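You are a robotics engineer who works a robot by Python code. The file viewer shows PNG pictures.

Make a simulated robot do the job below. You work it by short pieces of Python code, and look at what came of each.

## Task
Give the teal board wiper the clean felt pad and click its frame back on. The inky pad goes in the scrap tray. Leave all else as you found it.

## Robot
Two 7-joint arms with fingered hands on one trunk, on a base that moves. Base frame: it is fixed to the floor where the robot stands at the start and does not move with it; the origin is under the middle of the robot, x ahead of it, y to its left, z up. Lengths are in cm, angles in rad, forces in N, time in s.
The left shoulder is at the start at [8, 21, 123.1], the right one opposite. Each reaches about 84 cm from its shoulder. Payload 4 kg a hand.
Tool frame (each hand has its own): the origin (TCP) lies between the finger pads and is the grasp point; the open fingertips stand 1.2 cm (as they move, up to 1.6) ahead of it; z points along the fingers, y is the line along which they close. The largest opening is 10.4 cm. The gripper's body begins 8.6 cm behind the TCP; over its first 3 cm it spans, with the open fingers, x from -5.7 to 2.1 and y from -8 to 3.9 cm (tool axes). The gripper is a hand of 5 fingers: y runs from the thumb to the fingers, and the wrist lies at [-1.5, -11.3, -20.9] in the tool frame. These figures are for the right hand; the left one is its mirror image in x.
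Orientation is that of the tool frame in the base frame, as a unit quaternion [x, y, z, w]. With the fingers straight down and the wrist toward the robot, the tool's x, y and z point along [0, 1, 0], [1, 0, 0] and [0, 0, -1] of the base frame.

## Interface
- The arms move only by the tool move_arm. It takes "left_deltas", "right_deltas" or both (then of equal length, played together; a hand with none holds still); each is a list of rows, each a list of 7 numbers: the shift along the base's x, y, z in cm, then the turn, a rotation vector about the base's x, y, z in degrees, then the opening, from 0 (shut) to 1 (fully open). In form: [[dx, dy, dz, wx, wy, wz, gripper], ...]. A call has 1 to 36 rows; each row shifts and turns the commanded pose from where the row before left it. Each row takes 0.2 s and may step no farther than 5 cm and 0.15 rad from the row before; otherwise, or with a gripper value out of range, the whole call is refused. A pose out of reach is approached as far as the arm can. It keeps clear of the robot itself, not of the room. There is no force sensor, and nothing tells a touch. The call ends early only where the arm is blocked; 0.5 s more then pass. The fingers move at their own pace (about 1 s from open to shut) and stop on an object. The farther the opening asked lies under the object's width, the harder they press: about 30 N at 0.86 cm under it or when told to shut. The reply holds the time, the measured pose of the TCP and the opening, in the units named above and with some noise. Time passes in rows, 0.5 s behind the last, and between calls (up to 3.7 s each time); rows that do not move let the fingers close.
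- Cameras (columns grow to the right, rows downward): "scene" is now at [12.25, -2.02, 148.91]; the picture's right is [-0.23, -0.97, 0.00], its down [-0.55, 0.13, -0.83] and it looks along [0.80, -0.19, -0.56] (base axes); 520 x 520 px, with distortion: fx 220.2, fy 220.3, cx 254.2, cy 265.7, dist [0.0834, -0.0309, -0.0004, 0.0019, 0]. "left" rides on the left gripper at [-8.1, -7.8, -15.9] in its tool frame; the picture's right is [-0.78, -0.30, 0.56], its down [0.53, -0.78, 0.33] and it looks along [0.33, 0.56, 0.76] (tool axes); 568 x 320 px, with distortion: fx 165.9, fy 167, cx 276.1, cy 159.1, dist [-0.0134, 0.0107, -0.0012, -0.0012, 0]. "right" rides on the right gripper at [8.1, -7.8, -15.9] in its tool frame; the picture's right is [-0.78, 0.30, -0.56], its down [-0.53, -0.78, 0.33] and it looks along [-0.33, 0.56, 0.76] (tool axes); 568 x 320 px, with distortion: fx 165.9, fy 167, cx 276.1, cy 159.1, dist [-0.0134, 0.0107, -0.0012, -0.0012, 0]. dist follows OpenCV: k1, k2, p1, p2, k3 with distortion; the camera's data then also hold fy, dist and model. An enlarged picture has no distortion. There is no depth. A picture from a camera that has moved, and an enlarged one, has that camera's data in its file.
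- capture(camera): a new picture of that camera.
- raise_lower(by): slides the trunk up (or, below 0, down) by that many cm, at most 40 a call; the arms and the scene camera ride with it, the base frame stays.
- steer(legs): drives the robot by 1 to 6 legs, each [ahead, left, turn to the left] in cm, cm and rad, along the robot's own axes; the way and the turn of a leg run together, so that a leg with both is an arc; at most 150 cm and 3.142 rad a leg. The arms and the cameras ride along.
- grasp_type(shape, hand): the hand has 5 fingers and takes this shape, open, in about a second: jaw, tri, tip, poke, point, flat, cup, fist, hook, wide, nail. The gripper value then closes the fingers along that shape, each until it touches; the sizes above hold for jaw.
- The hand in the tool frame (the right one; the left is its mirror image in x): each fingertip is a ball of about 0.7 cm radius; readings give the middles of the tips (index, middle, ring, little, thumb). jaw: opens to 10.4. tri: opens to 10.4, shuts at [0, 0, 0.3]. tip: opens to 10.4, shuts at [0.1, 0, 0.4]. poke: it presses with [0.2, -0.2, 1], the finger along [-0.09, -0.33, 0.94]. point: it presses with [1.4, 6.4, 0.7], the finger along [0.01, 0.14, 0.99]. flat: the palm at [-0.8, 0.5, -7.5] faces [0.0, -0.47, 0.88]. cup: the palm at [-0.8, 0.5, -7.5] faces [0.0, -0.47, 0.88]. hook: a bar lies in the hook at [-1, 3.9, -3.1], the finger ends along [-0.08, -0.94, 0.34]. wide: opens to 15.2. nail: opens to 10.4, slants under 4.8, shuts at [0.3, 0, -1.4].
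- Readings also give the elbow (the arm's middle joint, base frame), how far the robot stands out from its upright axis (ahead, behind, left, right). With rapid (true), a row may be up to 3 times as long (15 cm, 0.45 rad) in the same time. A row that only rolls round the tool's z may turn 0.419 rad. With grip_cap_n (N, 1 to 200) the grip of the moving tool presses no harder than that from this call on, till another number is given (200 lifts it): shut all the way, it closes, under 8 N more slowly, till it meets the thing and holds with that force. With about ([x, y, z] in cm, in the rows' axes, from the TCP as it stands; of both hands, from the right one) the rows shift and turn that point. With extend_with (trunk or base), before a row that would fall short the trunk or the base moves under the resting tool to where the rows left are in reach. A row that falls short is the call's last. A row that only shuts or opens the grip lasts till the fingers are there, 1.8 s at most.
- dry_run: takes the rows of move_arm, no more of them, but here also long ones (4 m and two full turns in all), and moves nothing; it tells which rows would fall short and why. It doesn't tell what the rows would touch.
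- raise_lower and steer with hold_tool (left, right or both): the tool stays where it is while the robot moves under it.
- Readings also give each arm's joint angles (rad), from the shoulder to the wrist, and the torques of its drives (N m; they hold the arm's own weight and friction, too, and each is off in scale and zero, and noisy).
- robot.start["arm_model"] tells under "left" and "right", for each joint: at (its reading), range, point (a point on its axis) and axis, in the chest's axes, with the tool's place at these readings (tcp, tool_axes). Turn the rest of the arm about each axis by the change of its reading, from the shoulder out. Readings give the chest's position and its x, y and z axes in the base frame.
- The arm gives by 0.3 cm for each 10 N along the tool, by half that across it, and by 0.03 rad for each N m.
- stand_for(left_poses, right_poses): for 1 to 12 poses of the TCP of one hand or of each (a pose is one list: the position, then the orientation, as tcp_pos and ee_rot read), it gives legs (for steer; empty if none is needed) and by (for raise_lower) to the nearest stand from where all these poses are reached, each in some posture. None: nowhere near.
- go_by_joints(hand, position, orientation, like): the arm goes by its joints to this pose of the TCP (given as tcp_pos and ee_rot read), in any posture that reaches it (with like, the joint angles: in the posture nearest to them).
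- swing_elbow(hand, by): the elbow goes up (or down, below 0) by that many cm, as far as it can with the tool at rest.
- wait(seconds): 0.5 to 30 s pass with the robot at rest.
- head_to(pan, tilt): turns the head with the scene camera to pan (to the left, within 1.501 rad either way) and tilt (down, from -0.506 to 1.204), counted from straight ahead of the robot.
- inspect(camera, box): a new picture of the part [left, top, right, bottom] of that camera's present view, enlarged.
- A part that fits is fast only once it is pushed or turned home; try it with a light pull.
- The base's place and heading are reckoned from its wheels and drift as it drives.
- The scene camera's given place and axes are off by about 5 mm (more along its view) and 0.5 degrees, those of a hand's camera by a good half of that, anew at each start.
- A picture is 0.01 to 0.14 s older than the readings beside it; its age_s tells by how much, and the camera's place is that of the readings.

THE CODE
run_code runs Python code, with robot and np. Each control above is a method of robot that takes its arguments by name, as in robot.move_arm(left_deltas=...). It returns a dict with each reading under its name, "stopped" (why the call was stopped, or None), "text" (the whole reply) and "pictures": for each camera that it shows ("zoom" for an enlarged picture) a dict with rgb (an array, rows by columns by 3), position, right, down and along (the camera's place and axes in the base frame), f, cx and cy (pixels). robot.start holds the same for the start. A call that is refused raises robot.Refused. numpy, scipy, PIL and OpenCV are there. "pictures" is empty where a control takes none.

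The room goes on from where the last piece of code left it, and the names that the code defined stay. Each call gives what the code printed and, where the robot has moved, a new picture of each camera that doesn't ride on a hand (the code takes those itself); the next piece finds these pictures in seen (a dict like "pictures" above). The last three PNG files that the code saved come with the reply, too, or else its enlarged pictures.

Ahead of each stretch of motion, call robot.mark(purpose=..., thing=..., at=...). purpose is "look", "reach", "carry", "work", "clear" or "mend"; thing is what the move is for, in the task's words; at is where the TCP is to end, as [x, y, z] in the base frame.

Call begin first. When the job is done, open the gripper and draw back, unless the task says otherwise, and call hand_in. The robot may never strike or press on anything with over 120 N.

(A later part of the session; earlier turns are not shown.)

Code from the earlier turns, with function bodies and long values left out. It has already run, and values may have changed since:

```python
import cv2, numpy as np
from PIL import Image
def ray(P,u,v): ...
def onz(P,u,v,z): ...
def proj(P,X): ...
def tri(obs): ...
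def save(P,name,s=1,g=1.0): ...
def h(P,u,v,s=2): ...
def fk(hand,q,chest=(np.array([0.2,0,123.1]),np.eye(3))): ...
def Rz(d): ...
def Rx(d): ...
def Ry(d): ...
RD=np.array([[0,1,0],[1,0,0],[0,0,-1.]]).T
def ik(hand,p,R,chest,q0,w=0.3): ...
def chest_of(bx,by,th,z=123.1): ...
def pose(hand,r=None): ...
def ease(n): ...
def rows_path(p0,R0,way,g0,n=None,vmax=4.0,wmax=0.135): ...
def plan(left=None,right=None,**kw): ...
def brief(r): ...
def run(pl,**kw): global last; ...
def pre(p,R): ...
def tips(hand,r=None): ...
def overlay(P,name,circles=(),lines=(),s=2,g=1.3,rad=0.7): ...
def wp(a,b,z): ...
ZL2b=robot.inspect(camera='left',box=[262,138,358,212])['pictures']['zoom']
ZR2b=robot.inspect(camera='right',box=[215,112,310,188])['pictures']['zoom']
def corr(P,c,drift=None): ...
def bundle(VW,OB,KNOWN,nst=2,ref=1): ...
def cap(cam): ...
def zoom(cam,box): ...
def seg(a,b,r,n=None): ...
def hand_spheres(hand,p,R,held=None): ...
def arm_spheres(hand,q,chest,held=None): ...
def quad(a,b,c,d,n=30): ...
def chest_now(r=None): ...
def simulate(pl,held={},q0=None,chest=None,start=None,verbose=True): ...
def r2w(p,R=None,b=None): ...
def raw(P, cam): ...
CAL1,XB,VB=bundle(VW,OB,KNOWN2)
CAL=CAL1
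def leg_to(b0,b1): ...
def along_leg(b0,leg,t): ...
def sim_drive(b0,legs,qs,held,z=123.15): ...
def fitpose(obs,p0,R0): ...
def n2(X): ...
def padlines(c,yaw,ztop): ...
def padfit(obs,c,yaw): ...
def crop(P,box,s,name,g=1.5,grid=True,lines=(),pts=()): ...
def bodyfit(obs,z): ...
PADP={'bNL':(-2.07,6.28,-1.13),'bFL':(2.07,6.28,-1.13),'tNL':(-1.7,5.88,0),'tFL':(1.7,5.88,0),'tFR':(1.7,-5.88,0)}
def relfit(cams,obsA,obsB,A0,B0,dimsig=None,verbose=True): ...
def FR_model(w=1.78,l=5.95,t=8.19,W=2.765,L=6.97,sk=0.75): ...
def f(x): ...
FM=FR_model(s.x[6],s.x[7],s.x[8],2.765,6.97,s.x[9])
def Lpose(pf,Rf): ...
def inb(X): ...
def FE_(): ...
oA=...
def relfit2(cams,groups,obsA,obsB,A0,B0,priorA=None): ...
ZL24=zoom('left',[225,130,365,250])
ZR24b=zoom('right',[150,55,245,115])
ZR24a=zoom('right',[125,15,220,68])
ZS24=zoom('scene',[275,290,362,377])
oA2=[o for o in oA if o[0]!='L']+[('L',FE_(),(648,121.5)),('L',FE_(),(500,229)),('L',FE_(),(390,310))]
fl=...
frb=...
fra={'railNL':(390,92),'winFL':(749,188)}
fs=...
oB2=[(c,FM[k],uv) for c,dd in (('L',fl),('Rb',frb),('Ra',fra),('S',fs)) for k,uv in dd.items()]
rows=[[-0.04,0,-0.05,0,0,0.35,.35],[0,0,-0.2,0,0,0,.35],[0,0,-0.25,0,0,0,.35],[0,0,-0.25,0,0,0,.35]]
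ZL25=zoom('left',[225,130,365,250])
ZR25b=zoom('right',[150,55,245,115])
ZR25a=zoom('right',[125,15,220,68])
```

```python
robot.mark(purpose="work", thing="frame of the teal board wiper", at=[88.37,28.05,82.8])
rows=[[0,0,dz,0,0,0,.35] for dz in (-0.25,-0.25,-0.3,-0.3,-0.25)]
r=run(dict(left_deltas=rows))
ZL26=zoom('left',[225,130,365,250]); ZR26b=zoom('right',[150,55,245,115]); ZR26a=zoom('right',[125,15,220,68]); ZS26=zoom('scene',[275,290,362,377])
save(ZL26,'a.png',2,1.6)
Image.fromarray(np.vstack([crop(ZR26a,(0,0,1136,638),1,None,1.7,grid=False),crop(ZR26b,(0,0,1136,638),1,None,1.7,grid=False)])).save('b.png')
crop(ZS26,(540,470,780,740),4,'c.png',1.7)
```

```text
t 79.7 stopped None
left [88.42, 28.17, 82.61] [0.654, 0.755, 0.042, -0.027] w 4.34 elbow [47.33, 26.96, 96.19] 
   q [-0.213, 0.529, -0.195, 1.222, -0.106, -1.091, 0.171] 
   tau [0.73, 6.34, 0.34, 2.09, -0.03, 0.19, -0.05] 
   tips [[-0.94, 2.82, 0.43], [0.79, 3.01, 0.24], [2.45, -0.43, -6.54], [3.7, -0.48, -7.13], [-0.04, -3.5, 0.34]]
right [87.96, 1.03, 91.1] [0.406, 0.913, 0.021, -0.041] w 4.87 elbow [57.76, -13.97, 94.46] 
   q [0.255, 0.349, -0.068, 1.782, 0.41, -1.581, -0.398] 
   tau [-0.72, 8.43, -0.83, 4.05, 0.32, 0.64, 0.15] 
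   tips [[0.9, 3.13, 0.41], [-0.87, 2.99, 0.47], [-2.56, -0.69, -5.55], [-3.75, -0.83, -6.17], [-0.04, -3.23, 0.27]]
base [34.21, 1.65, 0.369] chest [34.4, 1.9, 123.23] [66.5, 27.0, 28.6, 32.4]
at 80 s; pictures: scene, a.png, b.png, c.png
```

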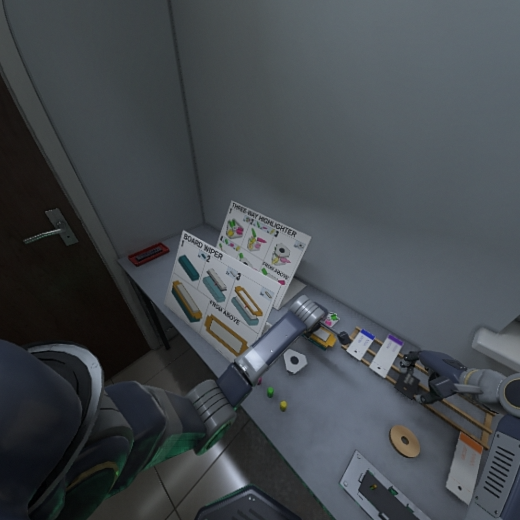

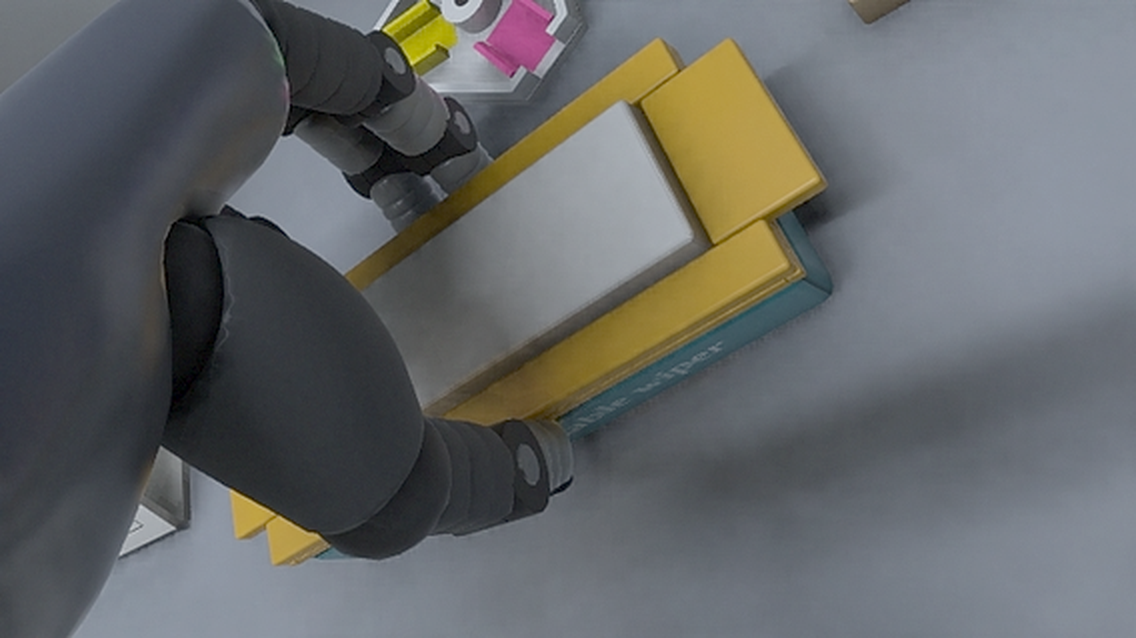

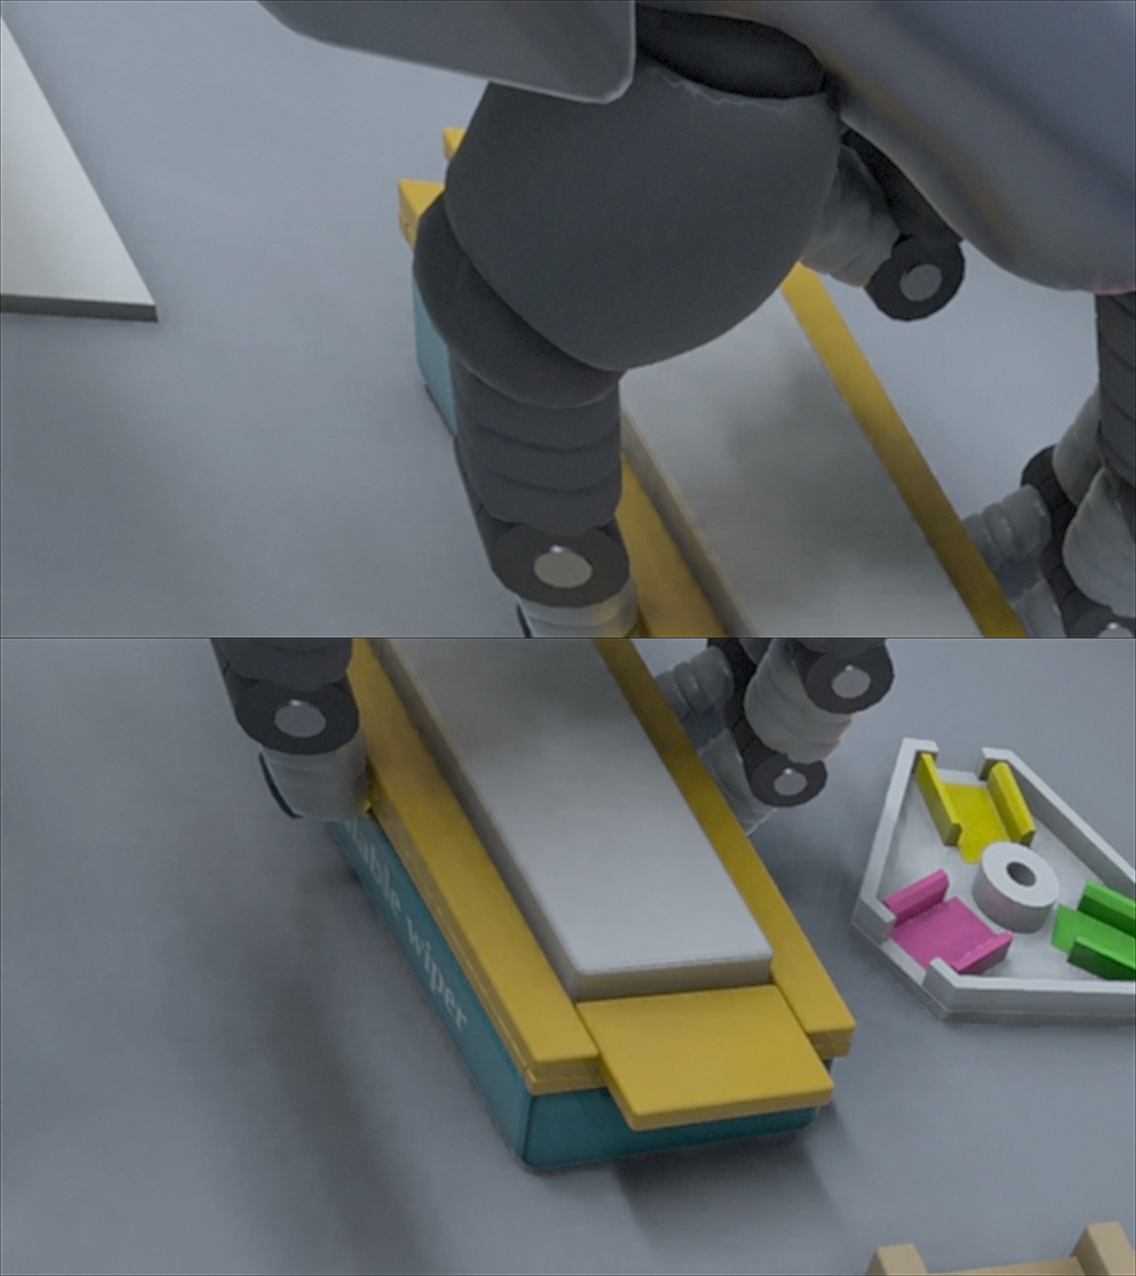

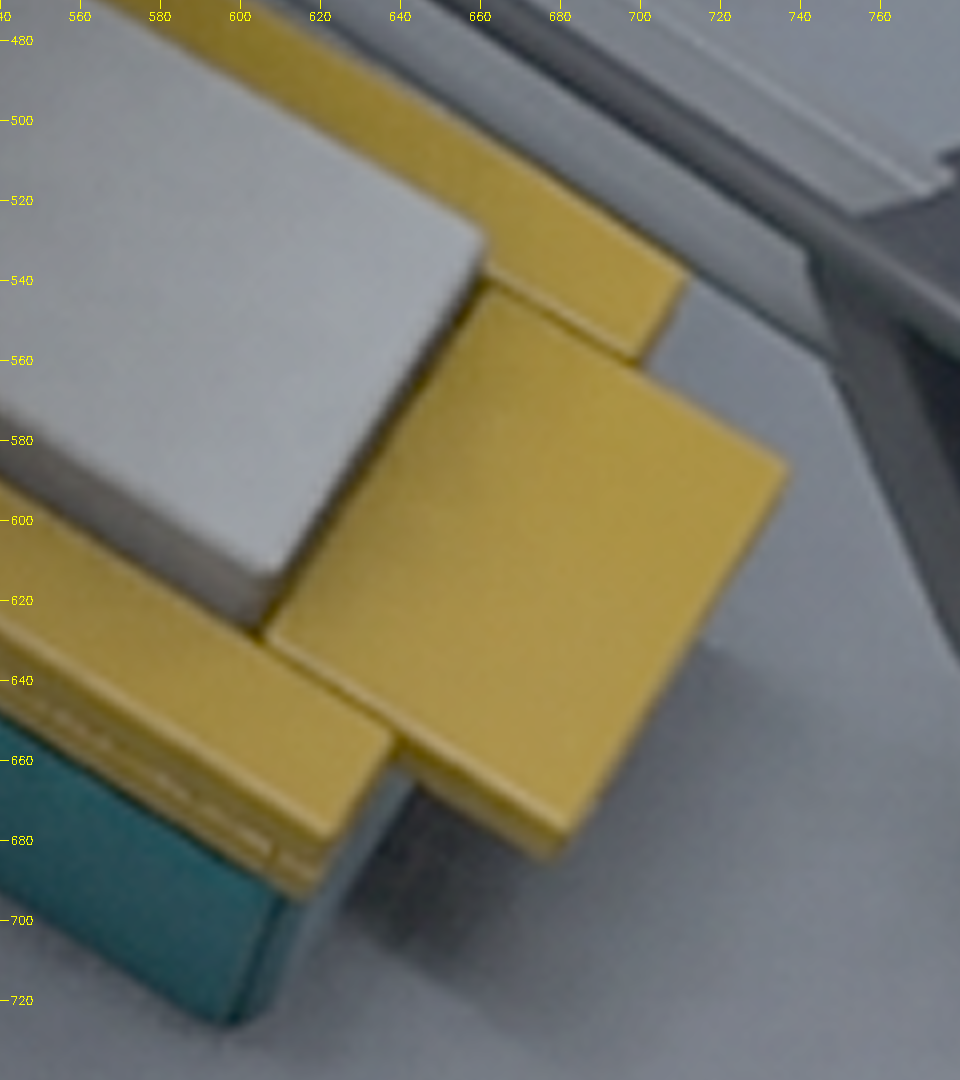

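```python
oA3=[('L',inb(PADP['tFR']),(624,99)),('L',inb(PADP['tNR']),(695,238)),('Rb',inb(PADP['tNR']),(578,333)),('Rb',inb(PADP['tFR']),(774,318)),('S',inb(PADP['tNR']),(607,616)),('S',inb(PADP['tFR']),(663,528)),('L',FE_(),(400,262.5)),('Rb',FE_(),(596,2))]
fl={'railFR':(659,37),'tabRF':(728,37),'tabRN':(819,177),'winFR':(640,103),'winNR':(716,244),'railNR':(791,264),'skNR':(807,272),'tabLN':(237,539),'railNL':(273,565)}
frb={'railNR':(536,424),'skNR':(532,456),'railFR':(857,388),'tabRN':(641,479),'tabRF':(834,450),'winNR':(577,366),'winFR':(776,348)}
fra={'railNL':(398,180),'tabLN':(442,128)}
fs={'railFR':(713,539),'railNR':(622,680),'tabRF':(738,586),'tabRN':(682,676),'winFR':(662,541),'winNR':(605,629),'skNR':(615,696)}
oB3=[(c,FM[k],uv) for c,dd in (('L',fl),('Rb',frb),('Ra',fra),('S',fs)) for k,uv in dd.items()]
_=relfit2({'L':ZL26,'Rb':ZR26b,'Ra':ZR26a,'S':ZS26},{'L':'L','Rb':'R','Ra':'R','S':'S'},oA3,oB3,(88.04,28.42,82.48,7.85),(np.array([88.0,28.5,83]),Rz(7.7)),[.15,.15,.3])
print('start: felt top - frame top',np.mean([XB[k][2] for k in ('m1','m2','m3','m4','m5','m6')])-np.mean([XB[k][2] for k in ('railNRtop','tabLfar','railFL','railNL')]))
print('skirt NR now',tri([h(ZL26,807,272),h(ZR26b,532,456),h(ZS26,615,696)]),'body NR',tri([h(ZL26,833,289),h(ZR26b,523,528),h(ZS26,598,727)]),'start',XB['skirtNR'],XB['bodyNR'])
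```

```text
resA [[-0.8, -2.1], [-0.1, 0.5], [-1.2, 0.4], [2.3, -0.2], [-0.5, -1.1], [0.2, 0.8], [0.3], [-3.3]]
resB [[0.9, 0.4], [0.1, 0.3], [0.4, 2.9], [0.6, -2.0], [-0.0, -0.1], [-1.1, -1.1], [-0.1, 0.6], [0.6, 0.9], [0.0, 0.0], [3.3, -0.4], [2.1, 1.9], [-1.1, 0.6], [-5.8, -4.2], [1.0, -1.7], [-2.7, 1.0], [1.0, 0.3], [0.6, -1.2], [-0.1, 0.4], [-0.5, -2.0], [0.9, -0.8], [-1.3, -0.2], [-1.7, 1.8], [1.1, 0.4], [0.3, 1.8], [1.3, -0.5]]
A [88.11 28.41 82.48] 7.6 B [88.12 28.37 82.98] rel [ 0.   -0.04  0.5 ] rel euler ZXY [0.04 0.05 0.19]
start: felt top - frame top 0.6975266771261346
skirt NR now (array([86.38, 21.18, 82.06]), [0.13, 0.1, 0.03]) body NR (array([86.51, 21.33, 80.09]), [0.14, 0.16, 0.03]) start [85.24 22.27 82.09] [85.33 22.4  80.11]
at 80 s; pictures: none, as the robot has not moved
```

```python
rows=[[0,0,dz,0,0,0,.35] for dz in (-0.3,-0.3)]
r=run(dict(left_deltas=rows))
ZR27=zoom('right',[150,55,245,115]); ZL27=zoom('left',[225,130,365,250])
rows=[[0,0,dz,0,0,0,.35] for dz in (0.5,0.6,0.5,0.4,0.25)]
r=run(dict(left_deltas=rows))
ZR28=zoom('right',[150,55,245,115]); ZL28=zoom('left',[225,130,365,250]); ZS28=zoom('scene',[275,290,362,377])
Image.fromarray(np.vstack([crop(ZR27,(0,0,1136,638),1,None,1.7,grid=False),crop(ZR28,(0,0,1136,638),1,None,1.7,grid=False)])).save('a.png')
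save(ZL28,'b.png',2,1.6); save(ZS28,'c.png',2,1.6)
```

```text
t 80.6 stopped None
left [88.33, 28.05, 82.08] [0.655, 0.754, 0.042, -0.026] w 4.27 elbow [47.3, 26.97, 96.0] 
   q [-0.213, 0.525, -0.195, 1.21, -0.106, -1.073, 0.173] 
   tau [0.28, 6.19, 0.5, 1.17, -0.08, -0.25, -0.11] 
   tips [[-0.79, 2.66, 0.43], [0.78, 2.86, 0.31], [2.45, -0.43, -6.54], [3.7, -0.48, -7.13], [0.0, -3.31, 0.29]]
right [87.96, 1.02, 91.11] [0.406, 0.913, 0.021, -0.041] w 4.87 elbow [57.34, -13.95, 94.35] 
   q [0.255, 0.351, -0.068, 1.78, 0.41, -1.581, -0.398] 
   tau [-0.58, 8.11, -0.74, 4.06, 0.34, 0.62, 0.14] 
   tips [[0.9, 3.13, 0.41], [-0.87, 2.99, 0.47], [-2.56, -0.69, -5.55], [-3.75, -0.83, -6.17], [-0.04, -3.23, 0.27]]
base [34.21, 1.65, 0.369] chest [34.36, 1.86, 123.22] [66.5, 27.0, 28.6, 32.4]
t 82.0 stopped None
left [88.29, 28.05, 83.64] [0.654, 0.755, 0.04, -0.031] w 4.27 elbow [47.31, 26.95, 96.03] 
   q [-0.213, 0.534, -0.194, 1.255, -0.101, -1.133, 0.164] 
   tau [-0.38, 11.6, 0.45, 6.88, -0.26, 1.09, 0.1] 
   tips [[-0.87, 2.82, 0.34], [0.88, 2.88, 0.22], [2.45, -0.43, -6.54], [3.7, -0.48, -7.13], [0.0, -3.31, 0.29]]
right [88.03, 0.95, 91.04] [0.406, 0.913, 0.02, -0.041] w 4.87 elbow [57.63, -14.03, 94.1] 
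   q [0.255, 0.349, -0.068, 1.784, 0.41, -1.583, -0.398] 
   tau [-0.53, 7.63, -0.88, 4.59, 0.35, 0.58, 0.11] 
   tips [[0.9, 3.13, 0.41], [-0.87, 2.99, 0.47], [-2.56, -0.69, -5.55], [-3.75, -0.83, -6.17], [-0.04, -3.23, 0.27]]
base [34.21, 1.65, 0.369] chest [34.77, 1.99, 123.06] [66.4, 27.0, 28.6, 32.4]
at 82 s; pictures: scene, a.png, b.png, c.png
```

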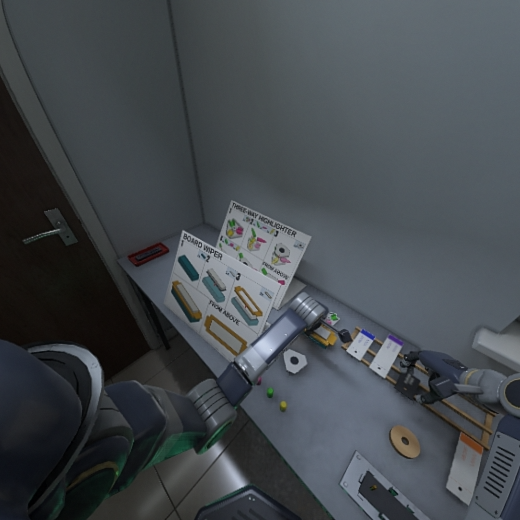

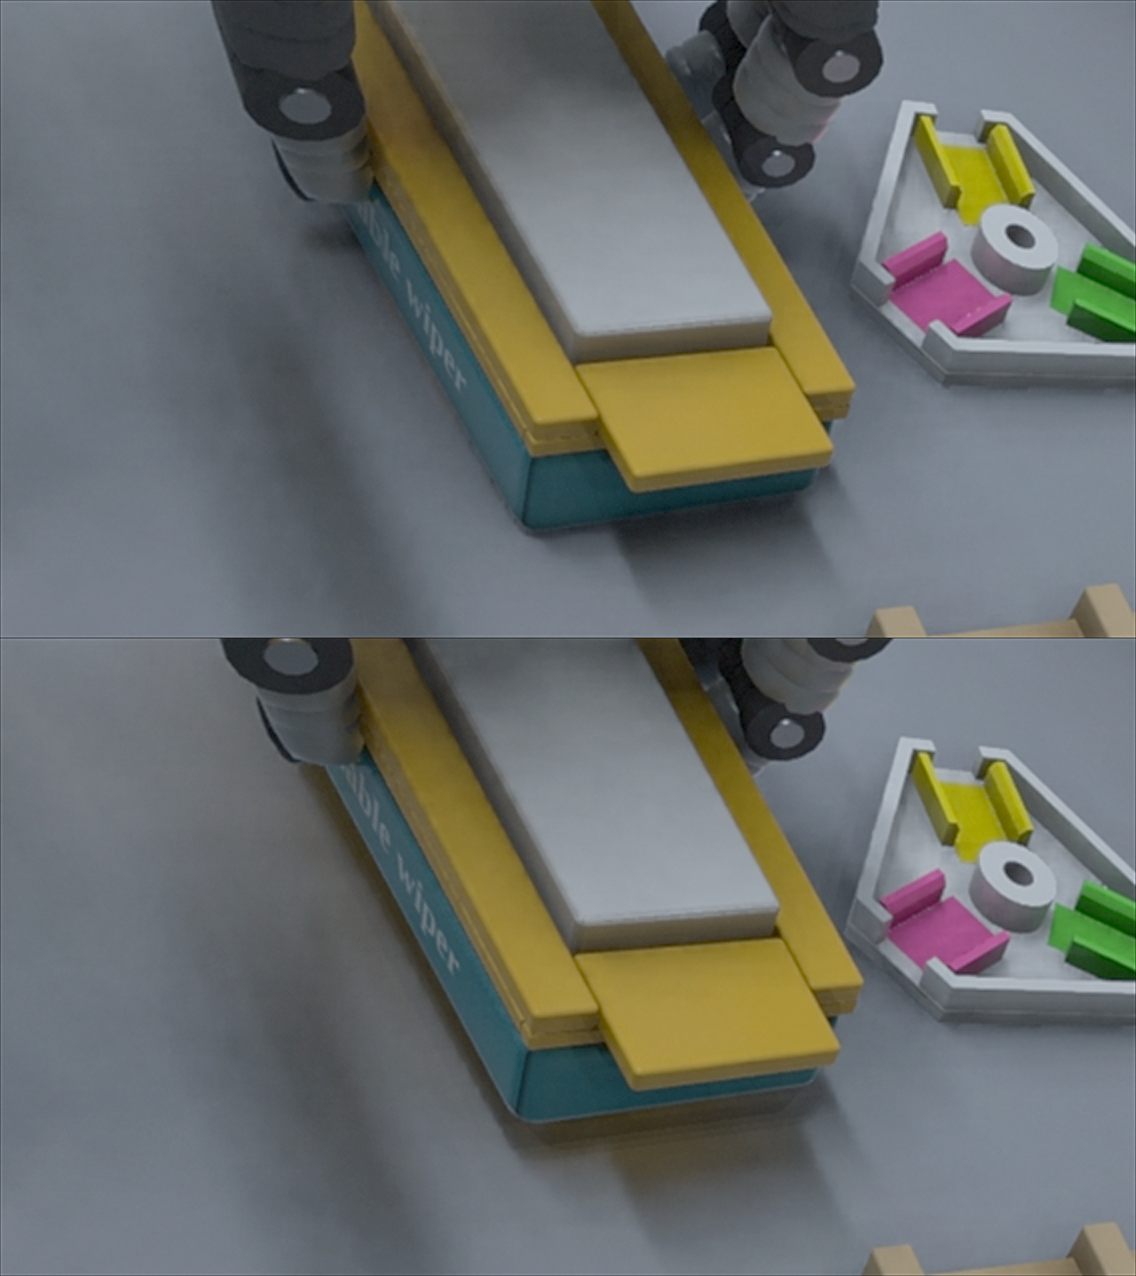

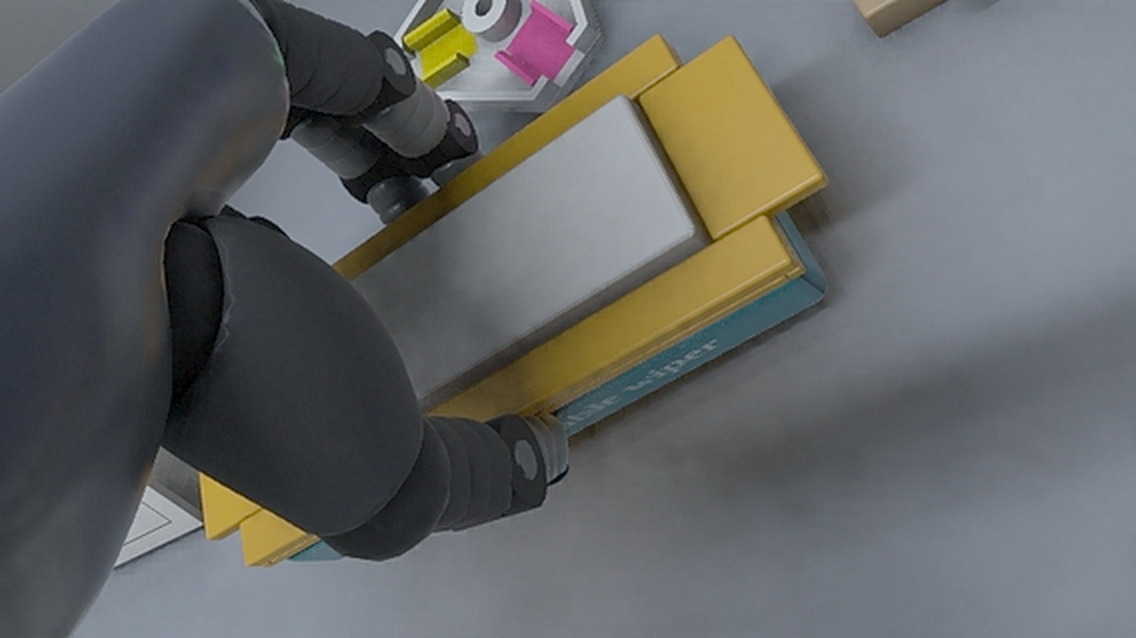

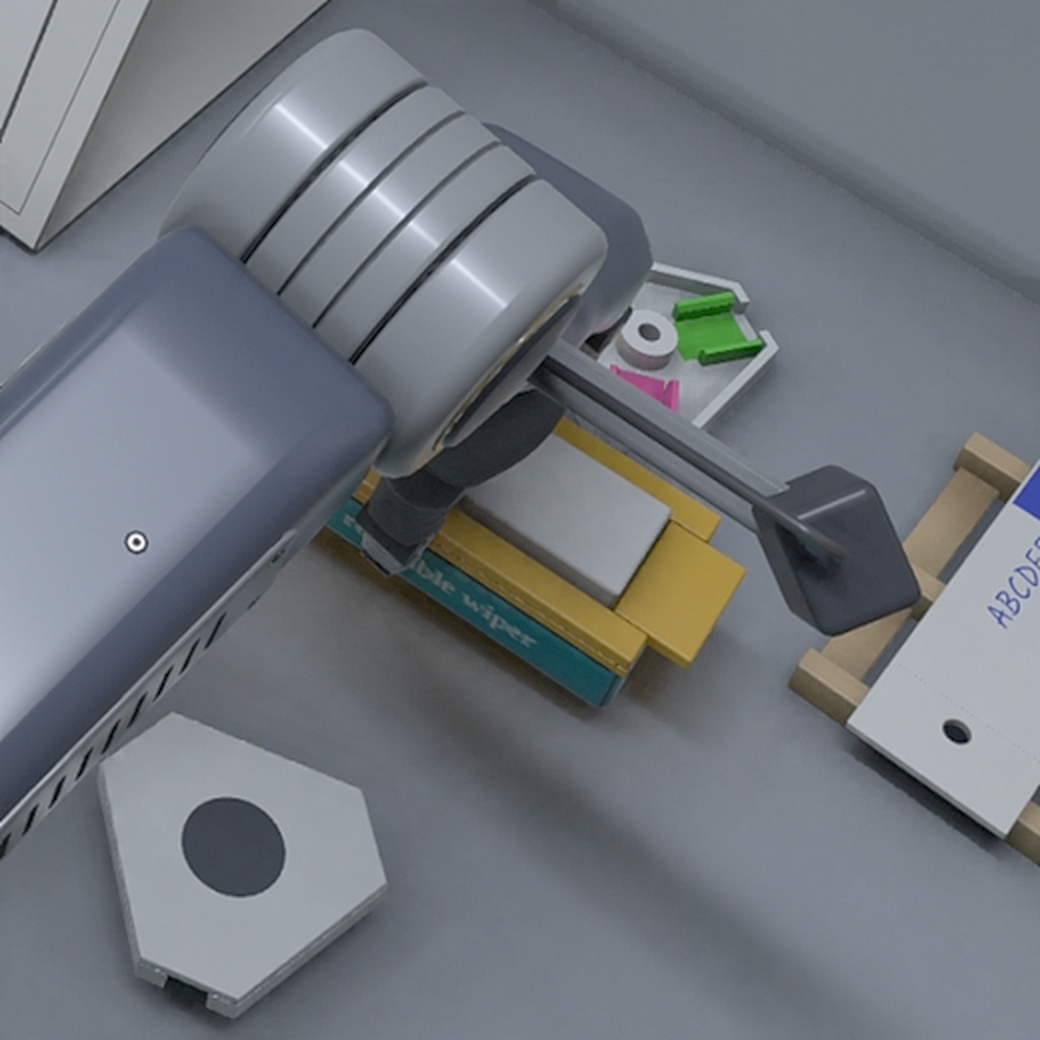

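```python
C=lambda P,c:corr(P,CAL[c])
Za1,Zb1=C(ZL2b,'left'),C(ZR2b,'right')
A=crop(Za1,(560,20,960,460),2.2,None,1.9); B=crop(ZL28,(560,20,860,350),2.933,None,1.7); m=min(len(A),len(B)); Image.fromarray(np.hstack([A[:m],B[:m]])).save('a.png')
A=crop(Zb1,(320,300,660,620),3,None,2.1); B=crop(ZR28,(490,220,880,520),3.2,None,1.7); m=min(len(A),len(B)); Image.fromarray(np.hstack([A[:m],B[:m]])).save('b.png')
```

```text
at 82 s; pictures: a.png
```

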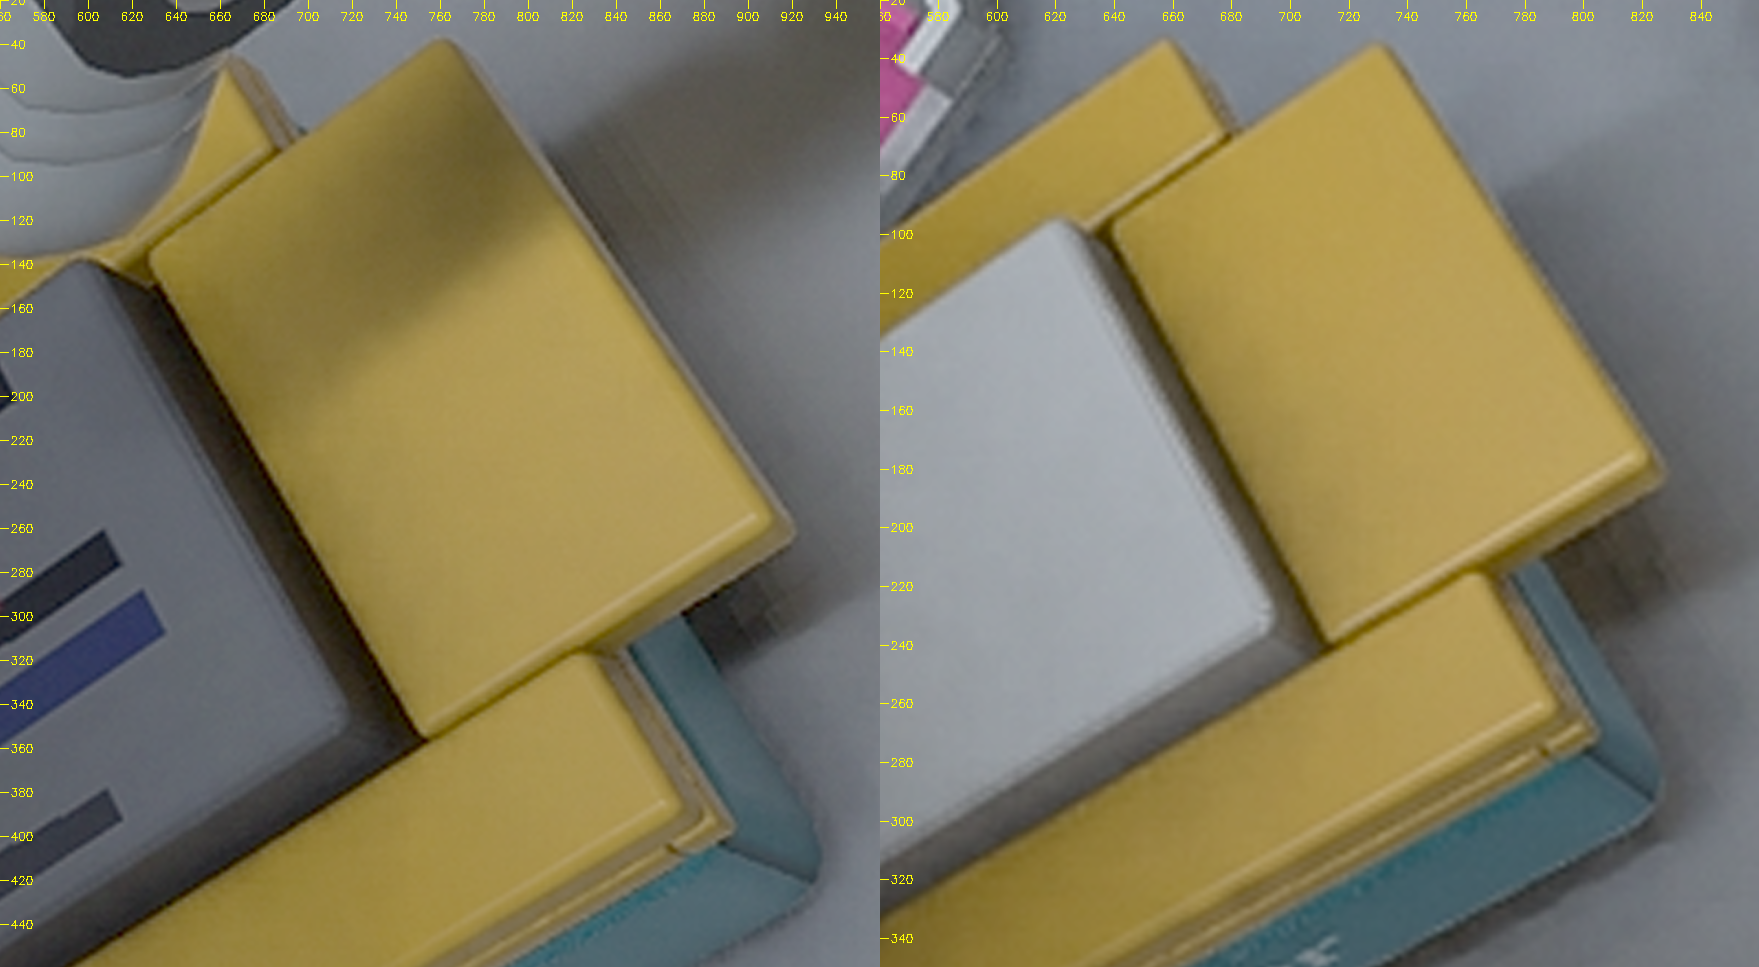

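```python
robot.mark(purpose="work", thing="frame of the teal board wiper", at=[88.3,28.05,83.9])
rows=[[0,0,dz,0,0,0,.35] for dz in (-0.5,-0.6,-0.33)]+[[0,0,0,0,0,0,0.62],[0,0,0.45,0,0,0,0.62],[0,0,0.37,0,0,0,0.62]]
r=run(dict(left_deltas=rows),grip_cap_n=12)
ZR29=zoom('right',[150,55,245,115]); ZL29=zoom('left',[225,130,365,250])
print(tips('left'))
save(ZR29,'a.png',2,1.6); save(ZL29,'b.png',2,1.6)
```

```text
t 84.3 stopped None
left [88.19, 28.21, 82.98] [0.654, 0.755, 0.041, -0.03] w 6.34 elbow [47.27, 26.69, 96.27] 
   q [-0.211, 0.527, -0.194, 1.243, -0.105, -1.114, 0.166] 
   tau [-0.12, 11.94, 0.52, 6.18, -0.2, 0.94, 0.05] 
   tips [[-0.79, 3.91, 0.46], [0.75, 3.95, 0.28], [2.46, -0.76, -5.53], [3.65, -0.82, -6.18], [-0.02, -4.0, 0.27]]
right [88.02, 0.95, 91.04] [0.406, 0.913, 0.02, -0.041] w 4.87 elbow [57.63, -14.03, 94.1] 
   q [0.255, 0.349, -0.068, 1.784, 0.41, -1.583, -0.398] 
   tau [-0.76, 7.96, -0.64, 4.27, 0.34, 0.58, 0.11] 
   tips [[0.9, 3.13, 0.41], [-0.87, 2.99, 0.47], [-2.56, -0.69, -5.55], [-3.75, -0.83, -6.17], [-0.04, -3.23, 0.27]]
base [34.21, 1.65, 0.369] chest [34.75, 1.98, 123.06] [66.9, 27.0, 28.6, 32.4]
[[92.18 28.03 82.53]
 [91.99 29.54 82.87]
 [87.04 29.97 88.71]
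 [86.8  31.06 89.47]
 [84.24 27.65 82.62]]
at 84 s; pictures: scene, a.png, b.png
```

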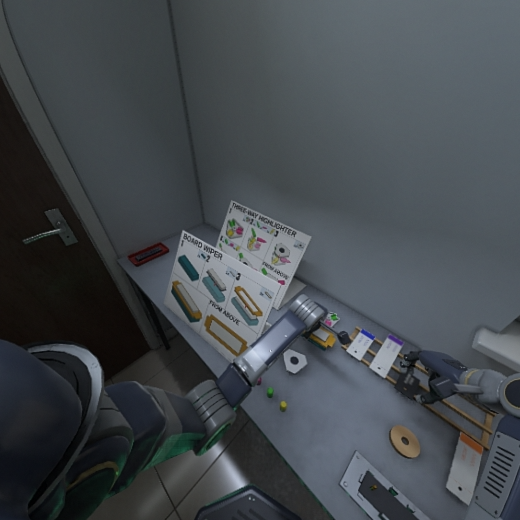

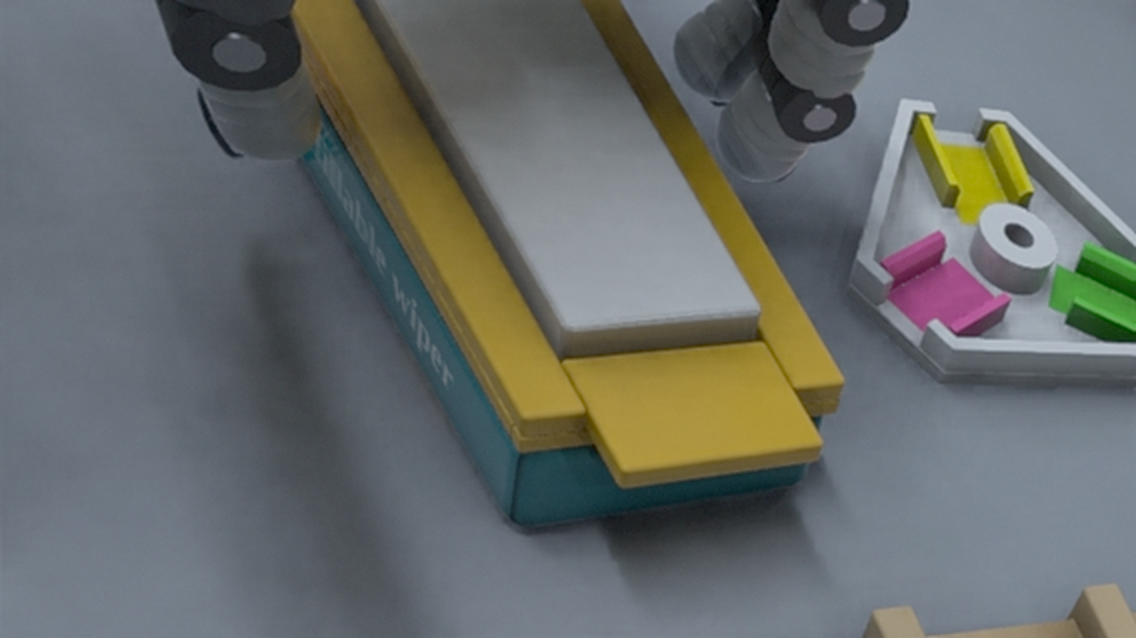

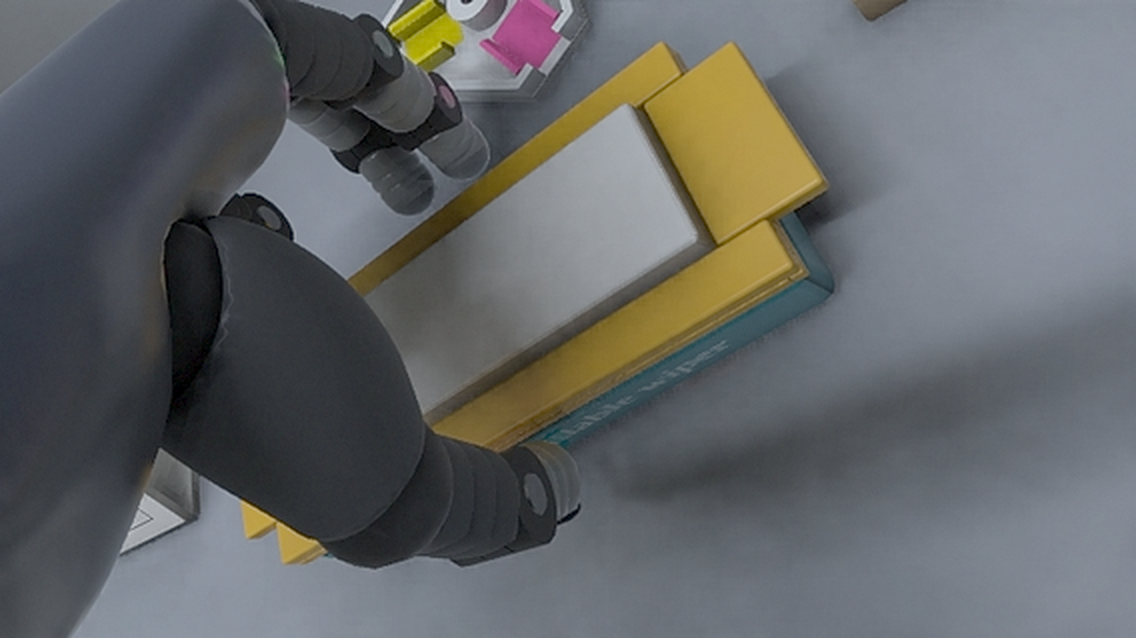

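```python
rows=[[-0.1,0,0.07,0,0,0,0.62],[0,0,0,0,0,0,0.35],[0,0,0.25,0,0,0,0.35],[0,0,0.35,0,0,0,0.35],[0,0,0.25,0,0,0,0.35]]
r=run(dict(left_deltas=rows))
ZR30=zoom('right',[150,55,245,115]); ZL30=zoom('left',[225,130,365,250]); ZR30a=zoom('right',[125,15,220,68])
print(tips('left'))
Image.fromarray(np.vstack([crop(ZR30a,(0,0,1136,638),1,None,1.7,grid=False),crop(ZR30,(0,0,1136,638),1,None,1.7,grid=False)])).save('a.png'); save(ZL30,'b.png',2,1.6)
```

```text
t 86.0 stopped None
left [88.2, 28.15, 83.98] [0.654, 0.755, 0.041, -0.03] w 5.05 elbow [47.22, 26.84, 96.4] 
   q [-0.211, 0.534, -0.192, 1.265, -0.101, -1.143, 0.161] 
   tau [-0.08, 12.31, 0.66, 6.72, -0.21, 0.98, 0.03] 
   tips [[-0.92, 3.26, 0.38], [0.77, 3.34, 0.42], [2.42, -0.66, -6.34], [3.65, -0.73, -6.88], [0.02, -3.36, 0.28]]
right [88.02, 0.95, 91.04] [0.406, 0.913, 0.02, -0.041] w 4.87 elbow [57.63, -14.03, 94.1] 
   q [0.255, 0.349, -0.068, 1.784, 0.41, -1.583, -0.398] 
   tau [-0.69, 7.83, -0.77, 4.38, 0.33, 0.61, 0.12] 
   tips [[0.9, 3.13, 0.41], [-0.87, 2.99, 0.47], [-2.56, -0.69, -5.55], [-3.75, -0.83, -6.17], [-0.04, -3.23, 0.27]]
base [34.21, 1.65, 0.369] chest [34.76, 1.98, 123.06] [66.5, 27.0, 28.6, 32.4]
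[[91.56 27.74 83.58]
 [91.4  29.42 83.71]
 [87.15 29.8  90.51]
 [86.9  30.95 91.17]
 [84.87 27.72 83.63]]
at 86 s; pictures: scene, a.png, b.png
```

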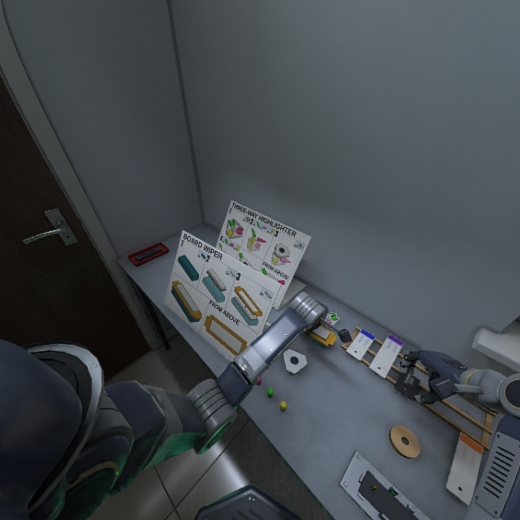

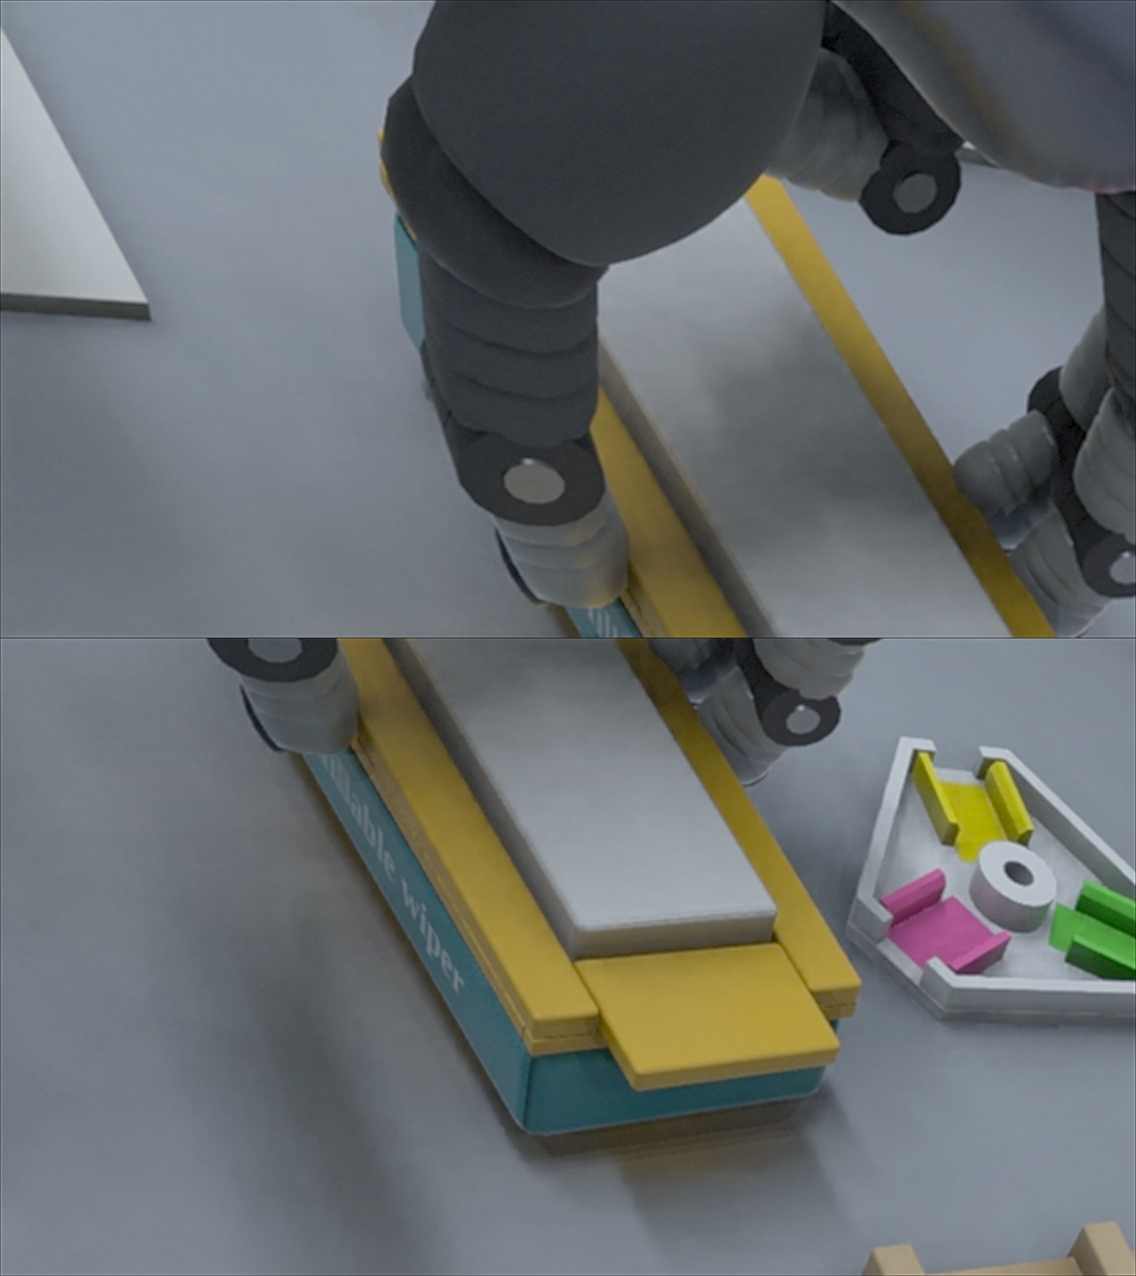

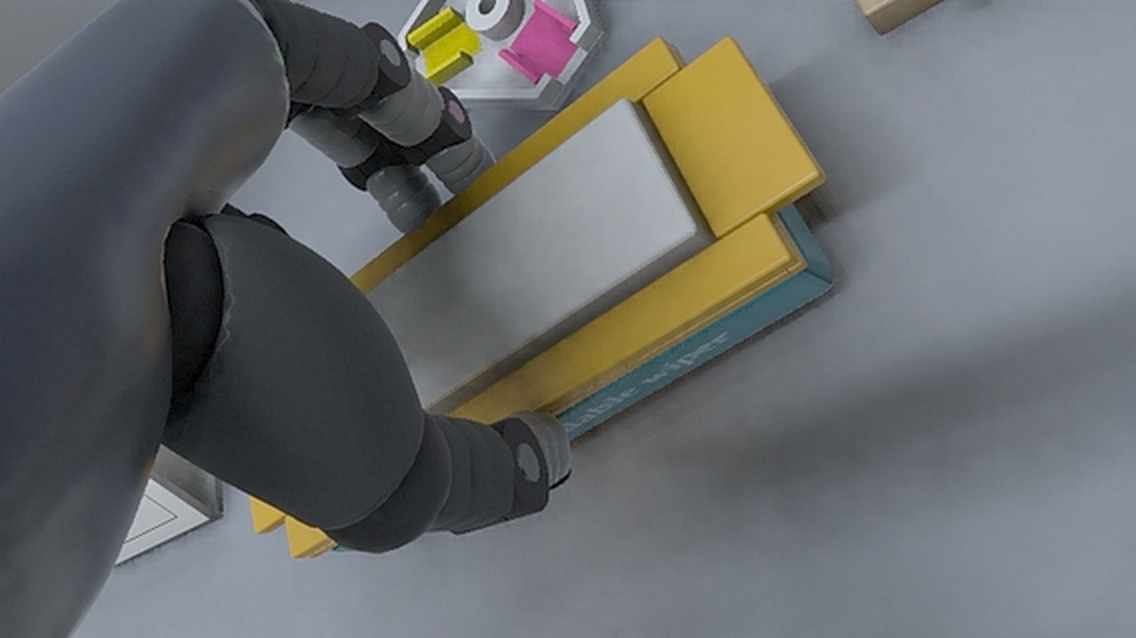

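```python
robot.mark(purpose="carry", thing="teal board wiper", at=[88.15,28.2,83.05])
r=run(dict(left_deltas=[[0,0,dz,0,0,0,0.35] for dz in (-0.35,-0.4,-0.2)]+[[0,0,0,0,0,0,0.66]]))
pl_,Rl_=pose('left'); pr_,Rr_=pose('right')
robot.mark(purpose="clear", thing="teal board wiper", at=[66,19,97])
pl=plan(left=[(pl_+[-0.2,-0.4,3.2],Rl_,0.7),([81,22,93],Rl_,0.85),([66,19,97],Rz(10)@Rx(5)@RD,1.0)],right=[([83,-7,94],Rz(32)@Rx(4)@RD,0.8),([76,-12,96],Rz(22)@Rx(3)@RD,1.0)])
d=robot.dry_run(**pl)['text']; print(d); st=simulate(pl)
if 'every row is in reach' in d: r=run(pl)
a=zoom('scene',[270,290,357,377]); save(a,'a.png',2,1.5)
b=zoom('scene',[105,210,192,297]); save(b,'b.png',2,1.6)
c=cap('left'); save(c,'c.png',2,1.3)
```

```text
t 88.1 stopped None
left [88.25, 28.09, 82.88] [0.654, 0.755, 0.04, -0.03] w 6.9 elbow [47.22, 26.84, 96.4] 
   q [-0.213, 0.532, -0.192, 1.236, -0.103, -1.11, 0.166] 
   tau [0.03, 11.68, 0.47, 6.37, -0.21, 0.92, 0.06] 
   tips [[-0.87, 4.01, 0.37], [0.83, 4.09, 0.36], [2.49, -0.67, -5.64], [3.67, -0.84, -6.33], [-0.03, -4.36, 0.23]]
right [88.02, 0.95, 91.04] [0.406, 0.913, 0.02, -0.041] w 4.87 elbow [57.63, -14.03, 94.1] 
   q [0.255, 0.349, -0.068, 1.784, 0.41, -1.583, -0.398] 
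   tau [-0.65, 7.9, -0.53, 4.56, 0.34, 0.58, 0.13] 
   tips [[0.9, 3.13, 0.41], [-0.87, 2.99, 0.47], [-2.56, -0.69, -5.55], [-3.75, -0.83, -6.17], [-0.04, -3.23, 0.27]]
base [34.21, 1.65, 0.369] chest [34.75, 1.98, 123.06] [67.1, 27.0, 28.6, 32.4]
every row is in reach
left fingertips at the last pose, as now bent (base frame): [[70.2, 18.9, 96.6], [69.9, 20.6, 96.7], [64.9, 20.9, 102.8], [64.6, 22.0, 103.7], [61.7, 18.3, 96.8]]
right fingertips at the last pose, as now bent (base frame): [[78.6, -9.9, 95.6], [79.2, -11.5, 95.6], [76.4, -14.7, 101.4], [76.8, -15.9, 102.0], [73.1, -13.1, 95.7]]
('left', 'sheet1') (np.float64(4.1), 0, array([ 77.,  26., 105.]))
('left', 'sheet2') (np.float64(10.0), 0, array([90., 31., 93.]))
('left', 'strut') (np.float64(10.8), 0, array([ 77.,  26., 105.]))
('left', 'desk') (np.float64(3.3), 0, array([84., 27., 84.]))
('left', 'wallF') (np.float64(11.9), 0, array([94., 28., 88.]))
('right', 'desk') (np.float64(7.6), 4, array([ 54., -15.,  93.]))
hands (np.float64(10.8), 5, array([ 70.,  10., 110.]), array([ 71.,  -6., 112.]))
left q [-0.42  0.23 -0.34  2.24 -0.34 -1.92  0.33] elbow [39.46 24.76 93.46]
right q [ 0.48  0.03  0.12  2.39  0.4  -1.86 -0.36] elbow [ 48.58 -14.47  93.01]
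t 91.2 stopped None
left [65.98, 19.1, 97.34] [0.644, 0.764, 0.026, -0.031] w 10.38 elbow [39.53, 24.61, 93.57] 
   q [-0.421, 0.244, -0.33, 2.244, -0.33, -1.925, 0.332] 
   tau [0.06, 6.19, 0.27, 3.58, -0.32, 0.87, 0.07] 
   tips [[-0.9, 5.93, 0.33], [0.91, 5.94, 0.39], [2.48, -0.59, -5.52], [3.65, -0.9, -6.23], [-0.05, -5.88, 0.13]]
right [75.96, -11.85, 96.01] [0.556, 0.831, 0.015, -0.022] w 10.39 elbow [48.17, -14.55, 93.08] 
   q [0.476, 0.03, 0.12, 2.384, 0.408, -1.857, -0.372] 
   tau [-0.94, 3.4, -0.9, 3.71, 0.22, 0.71, 0.17] 
   tips [[0.9, 5.87, 0.27], [-0.8, 5.97, 0.38], [-2.56, -0.69, -5.55], [-3.75, -0.83, -6.17], [-0.01, -5.84, 0.17]]
base [34.21, 1.65, 0.369] chest [34.45, 2.03, 123.21] [43.5, 27.0, 29.5, 35.6]
at 91 s; pictures: scene, a.png, b.png, c.png
```

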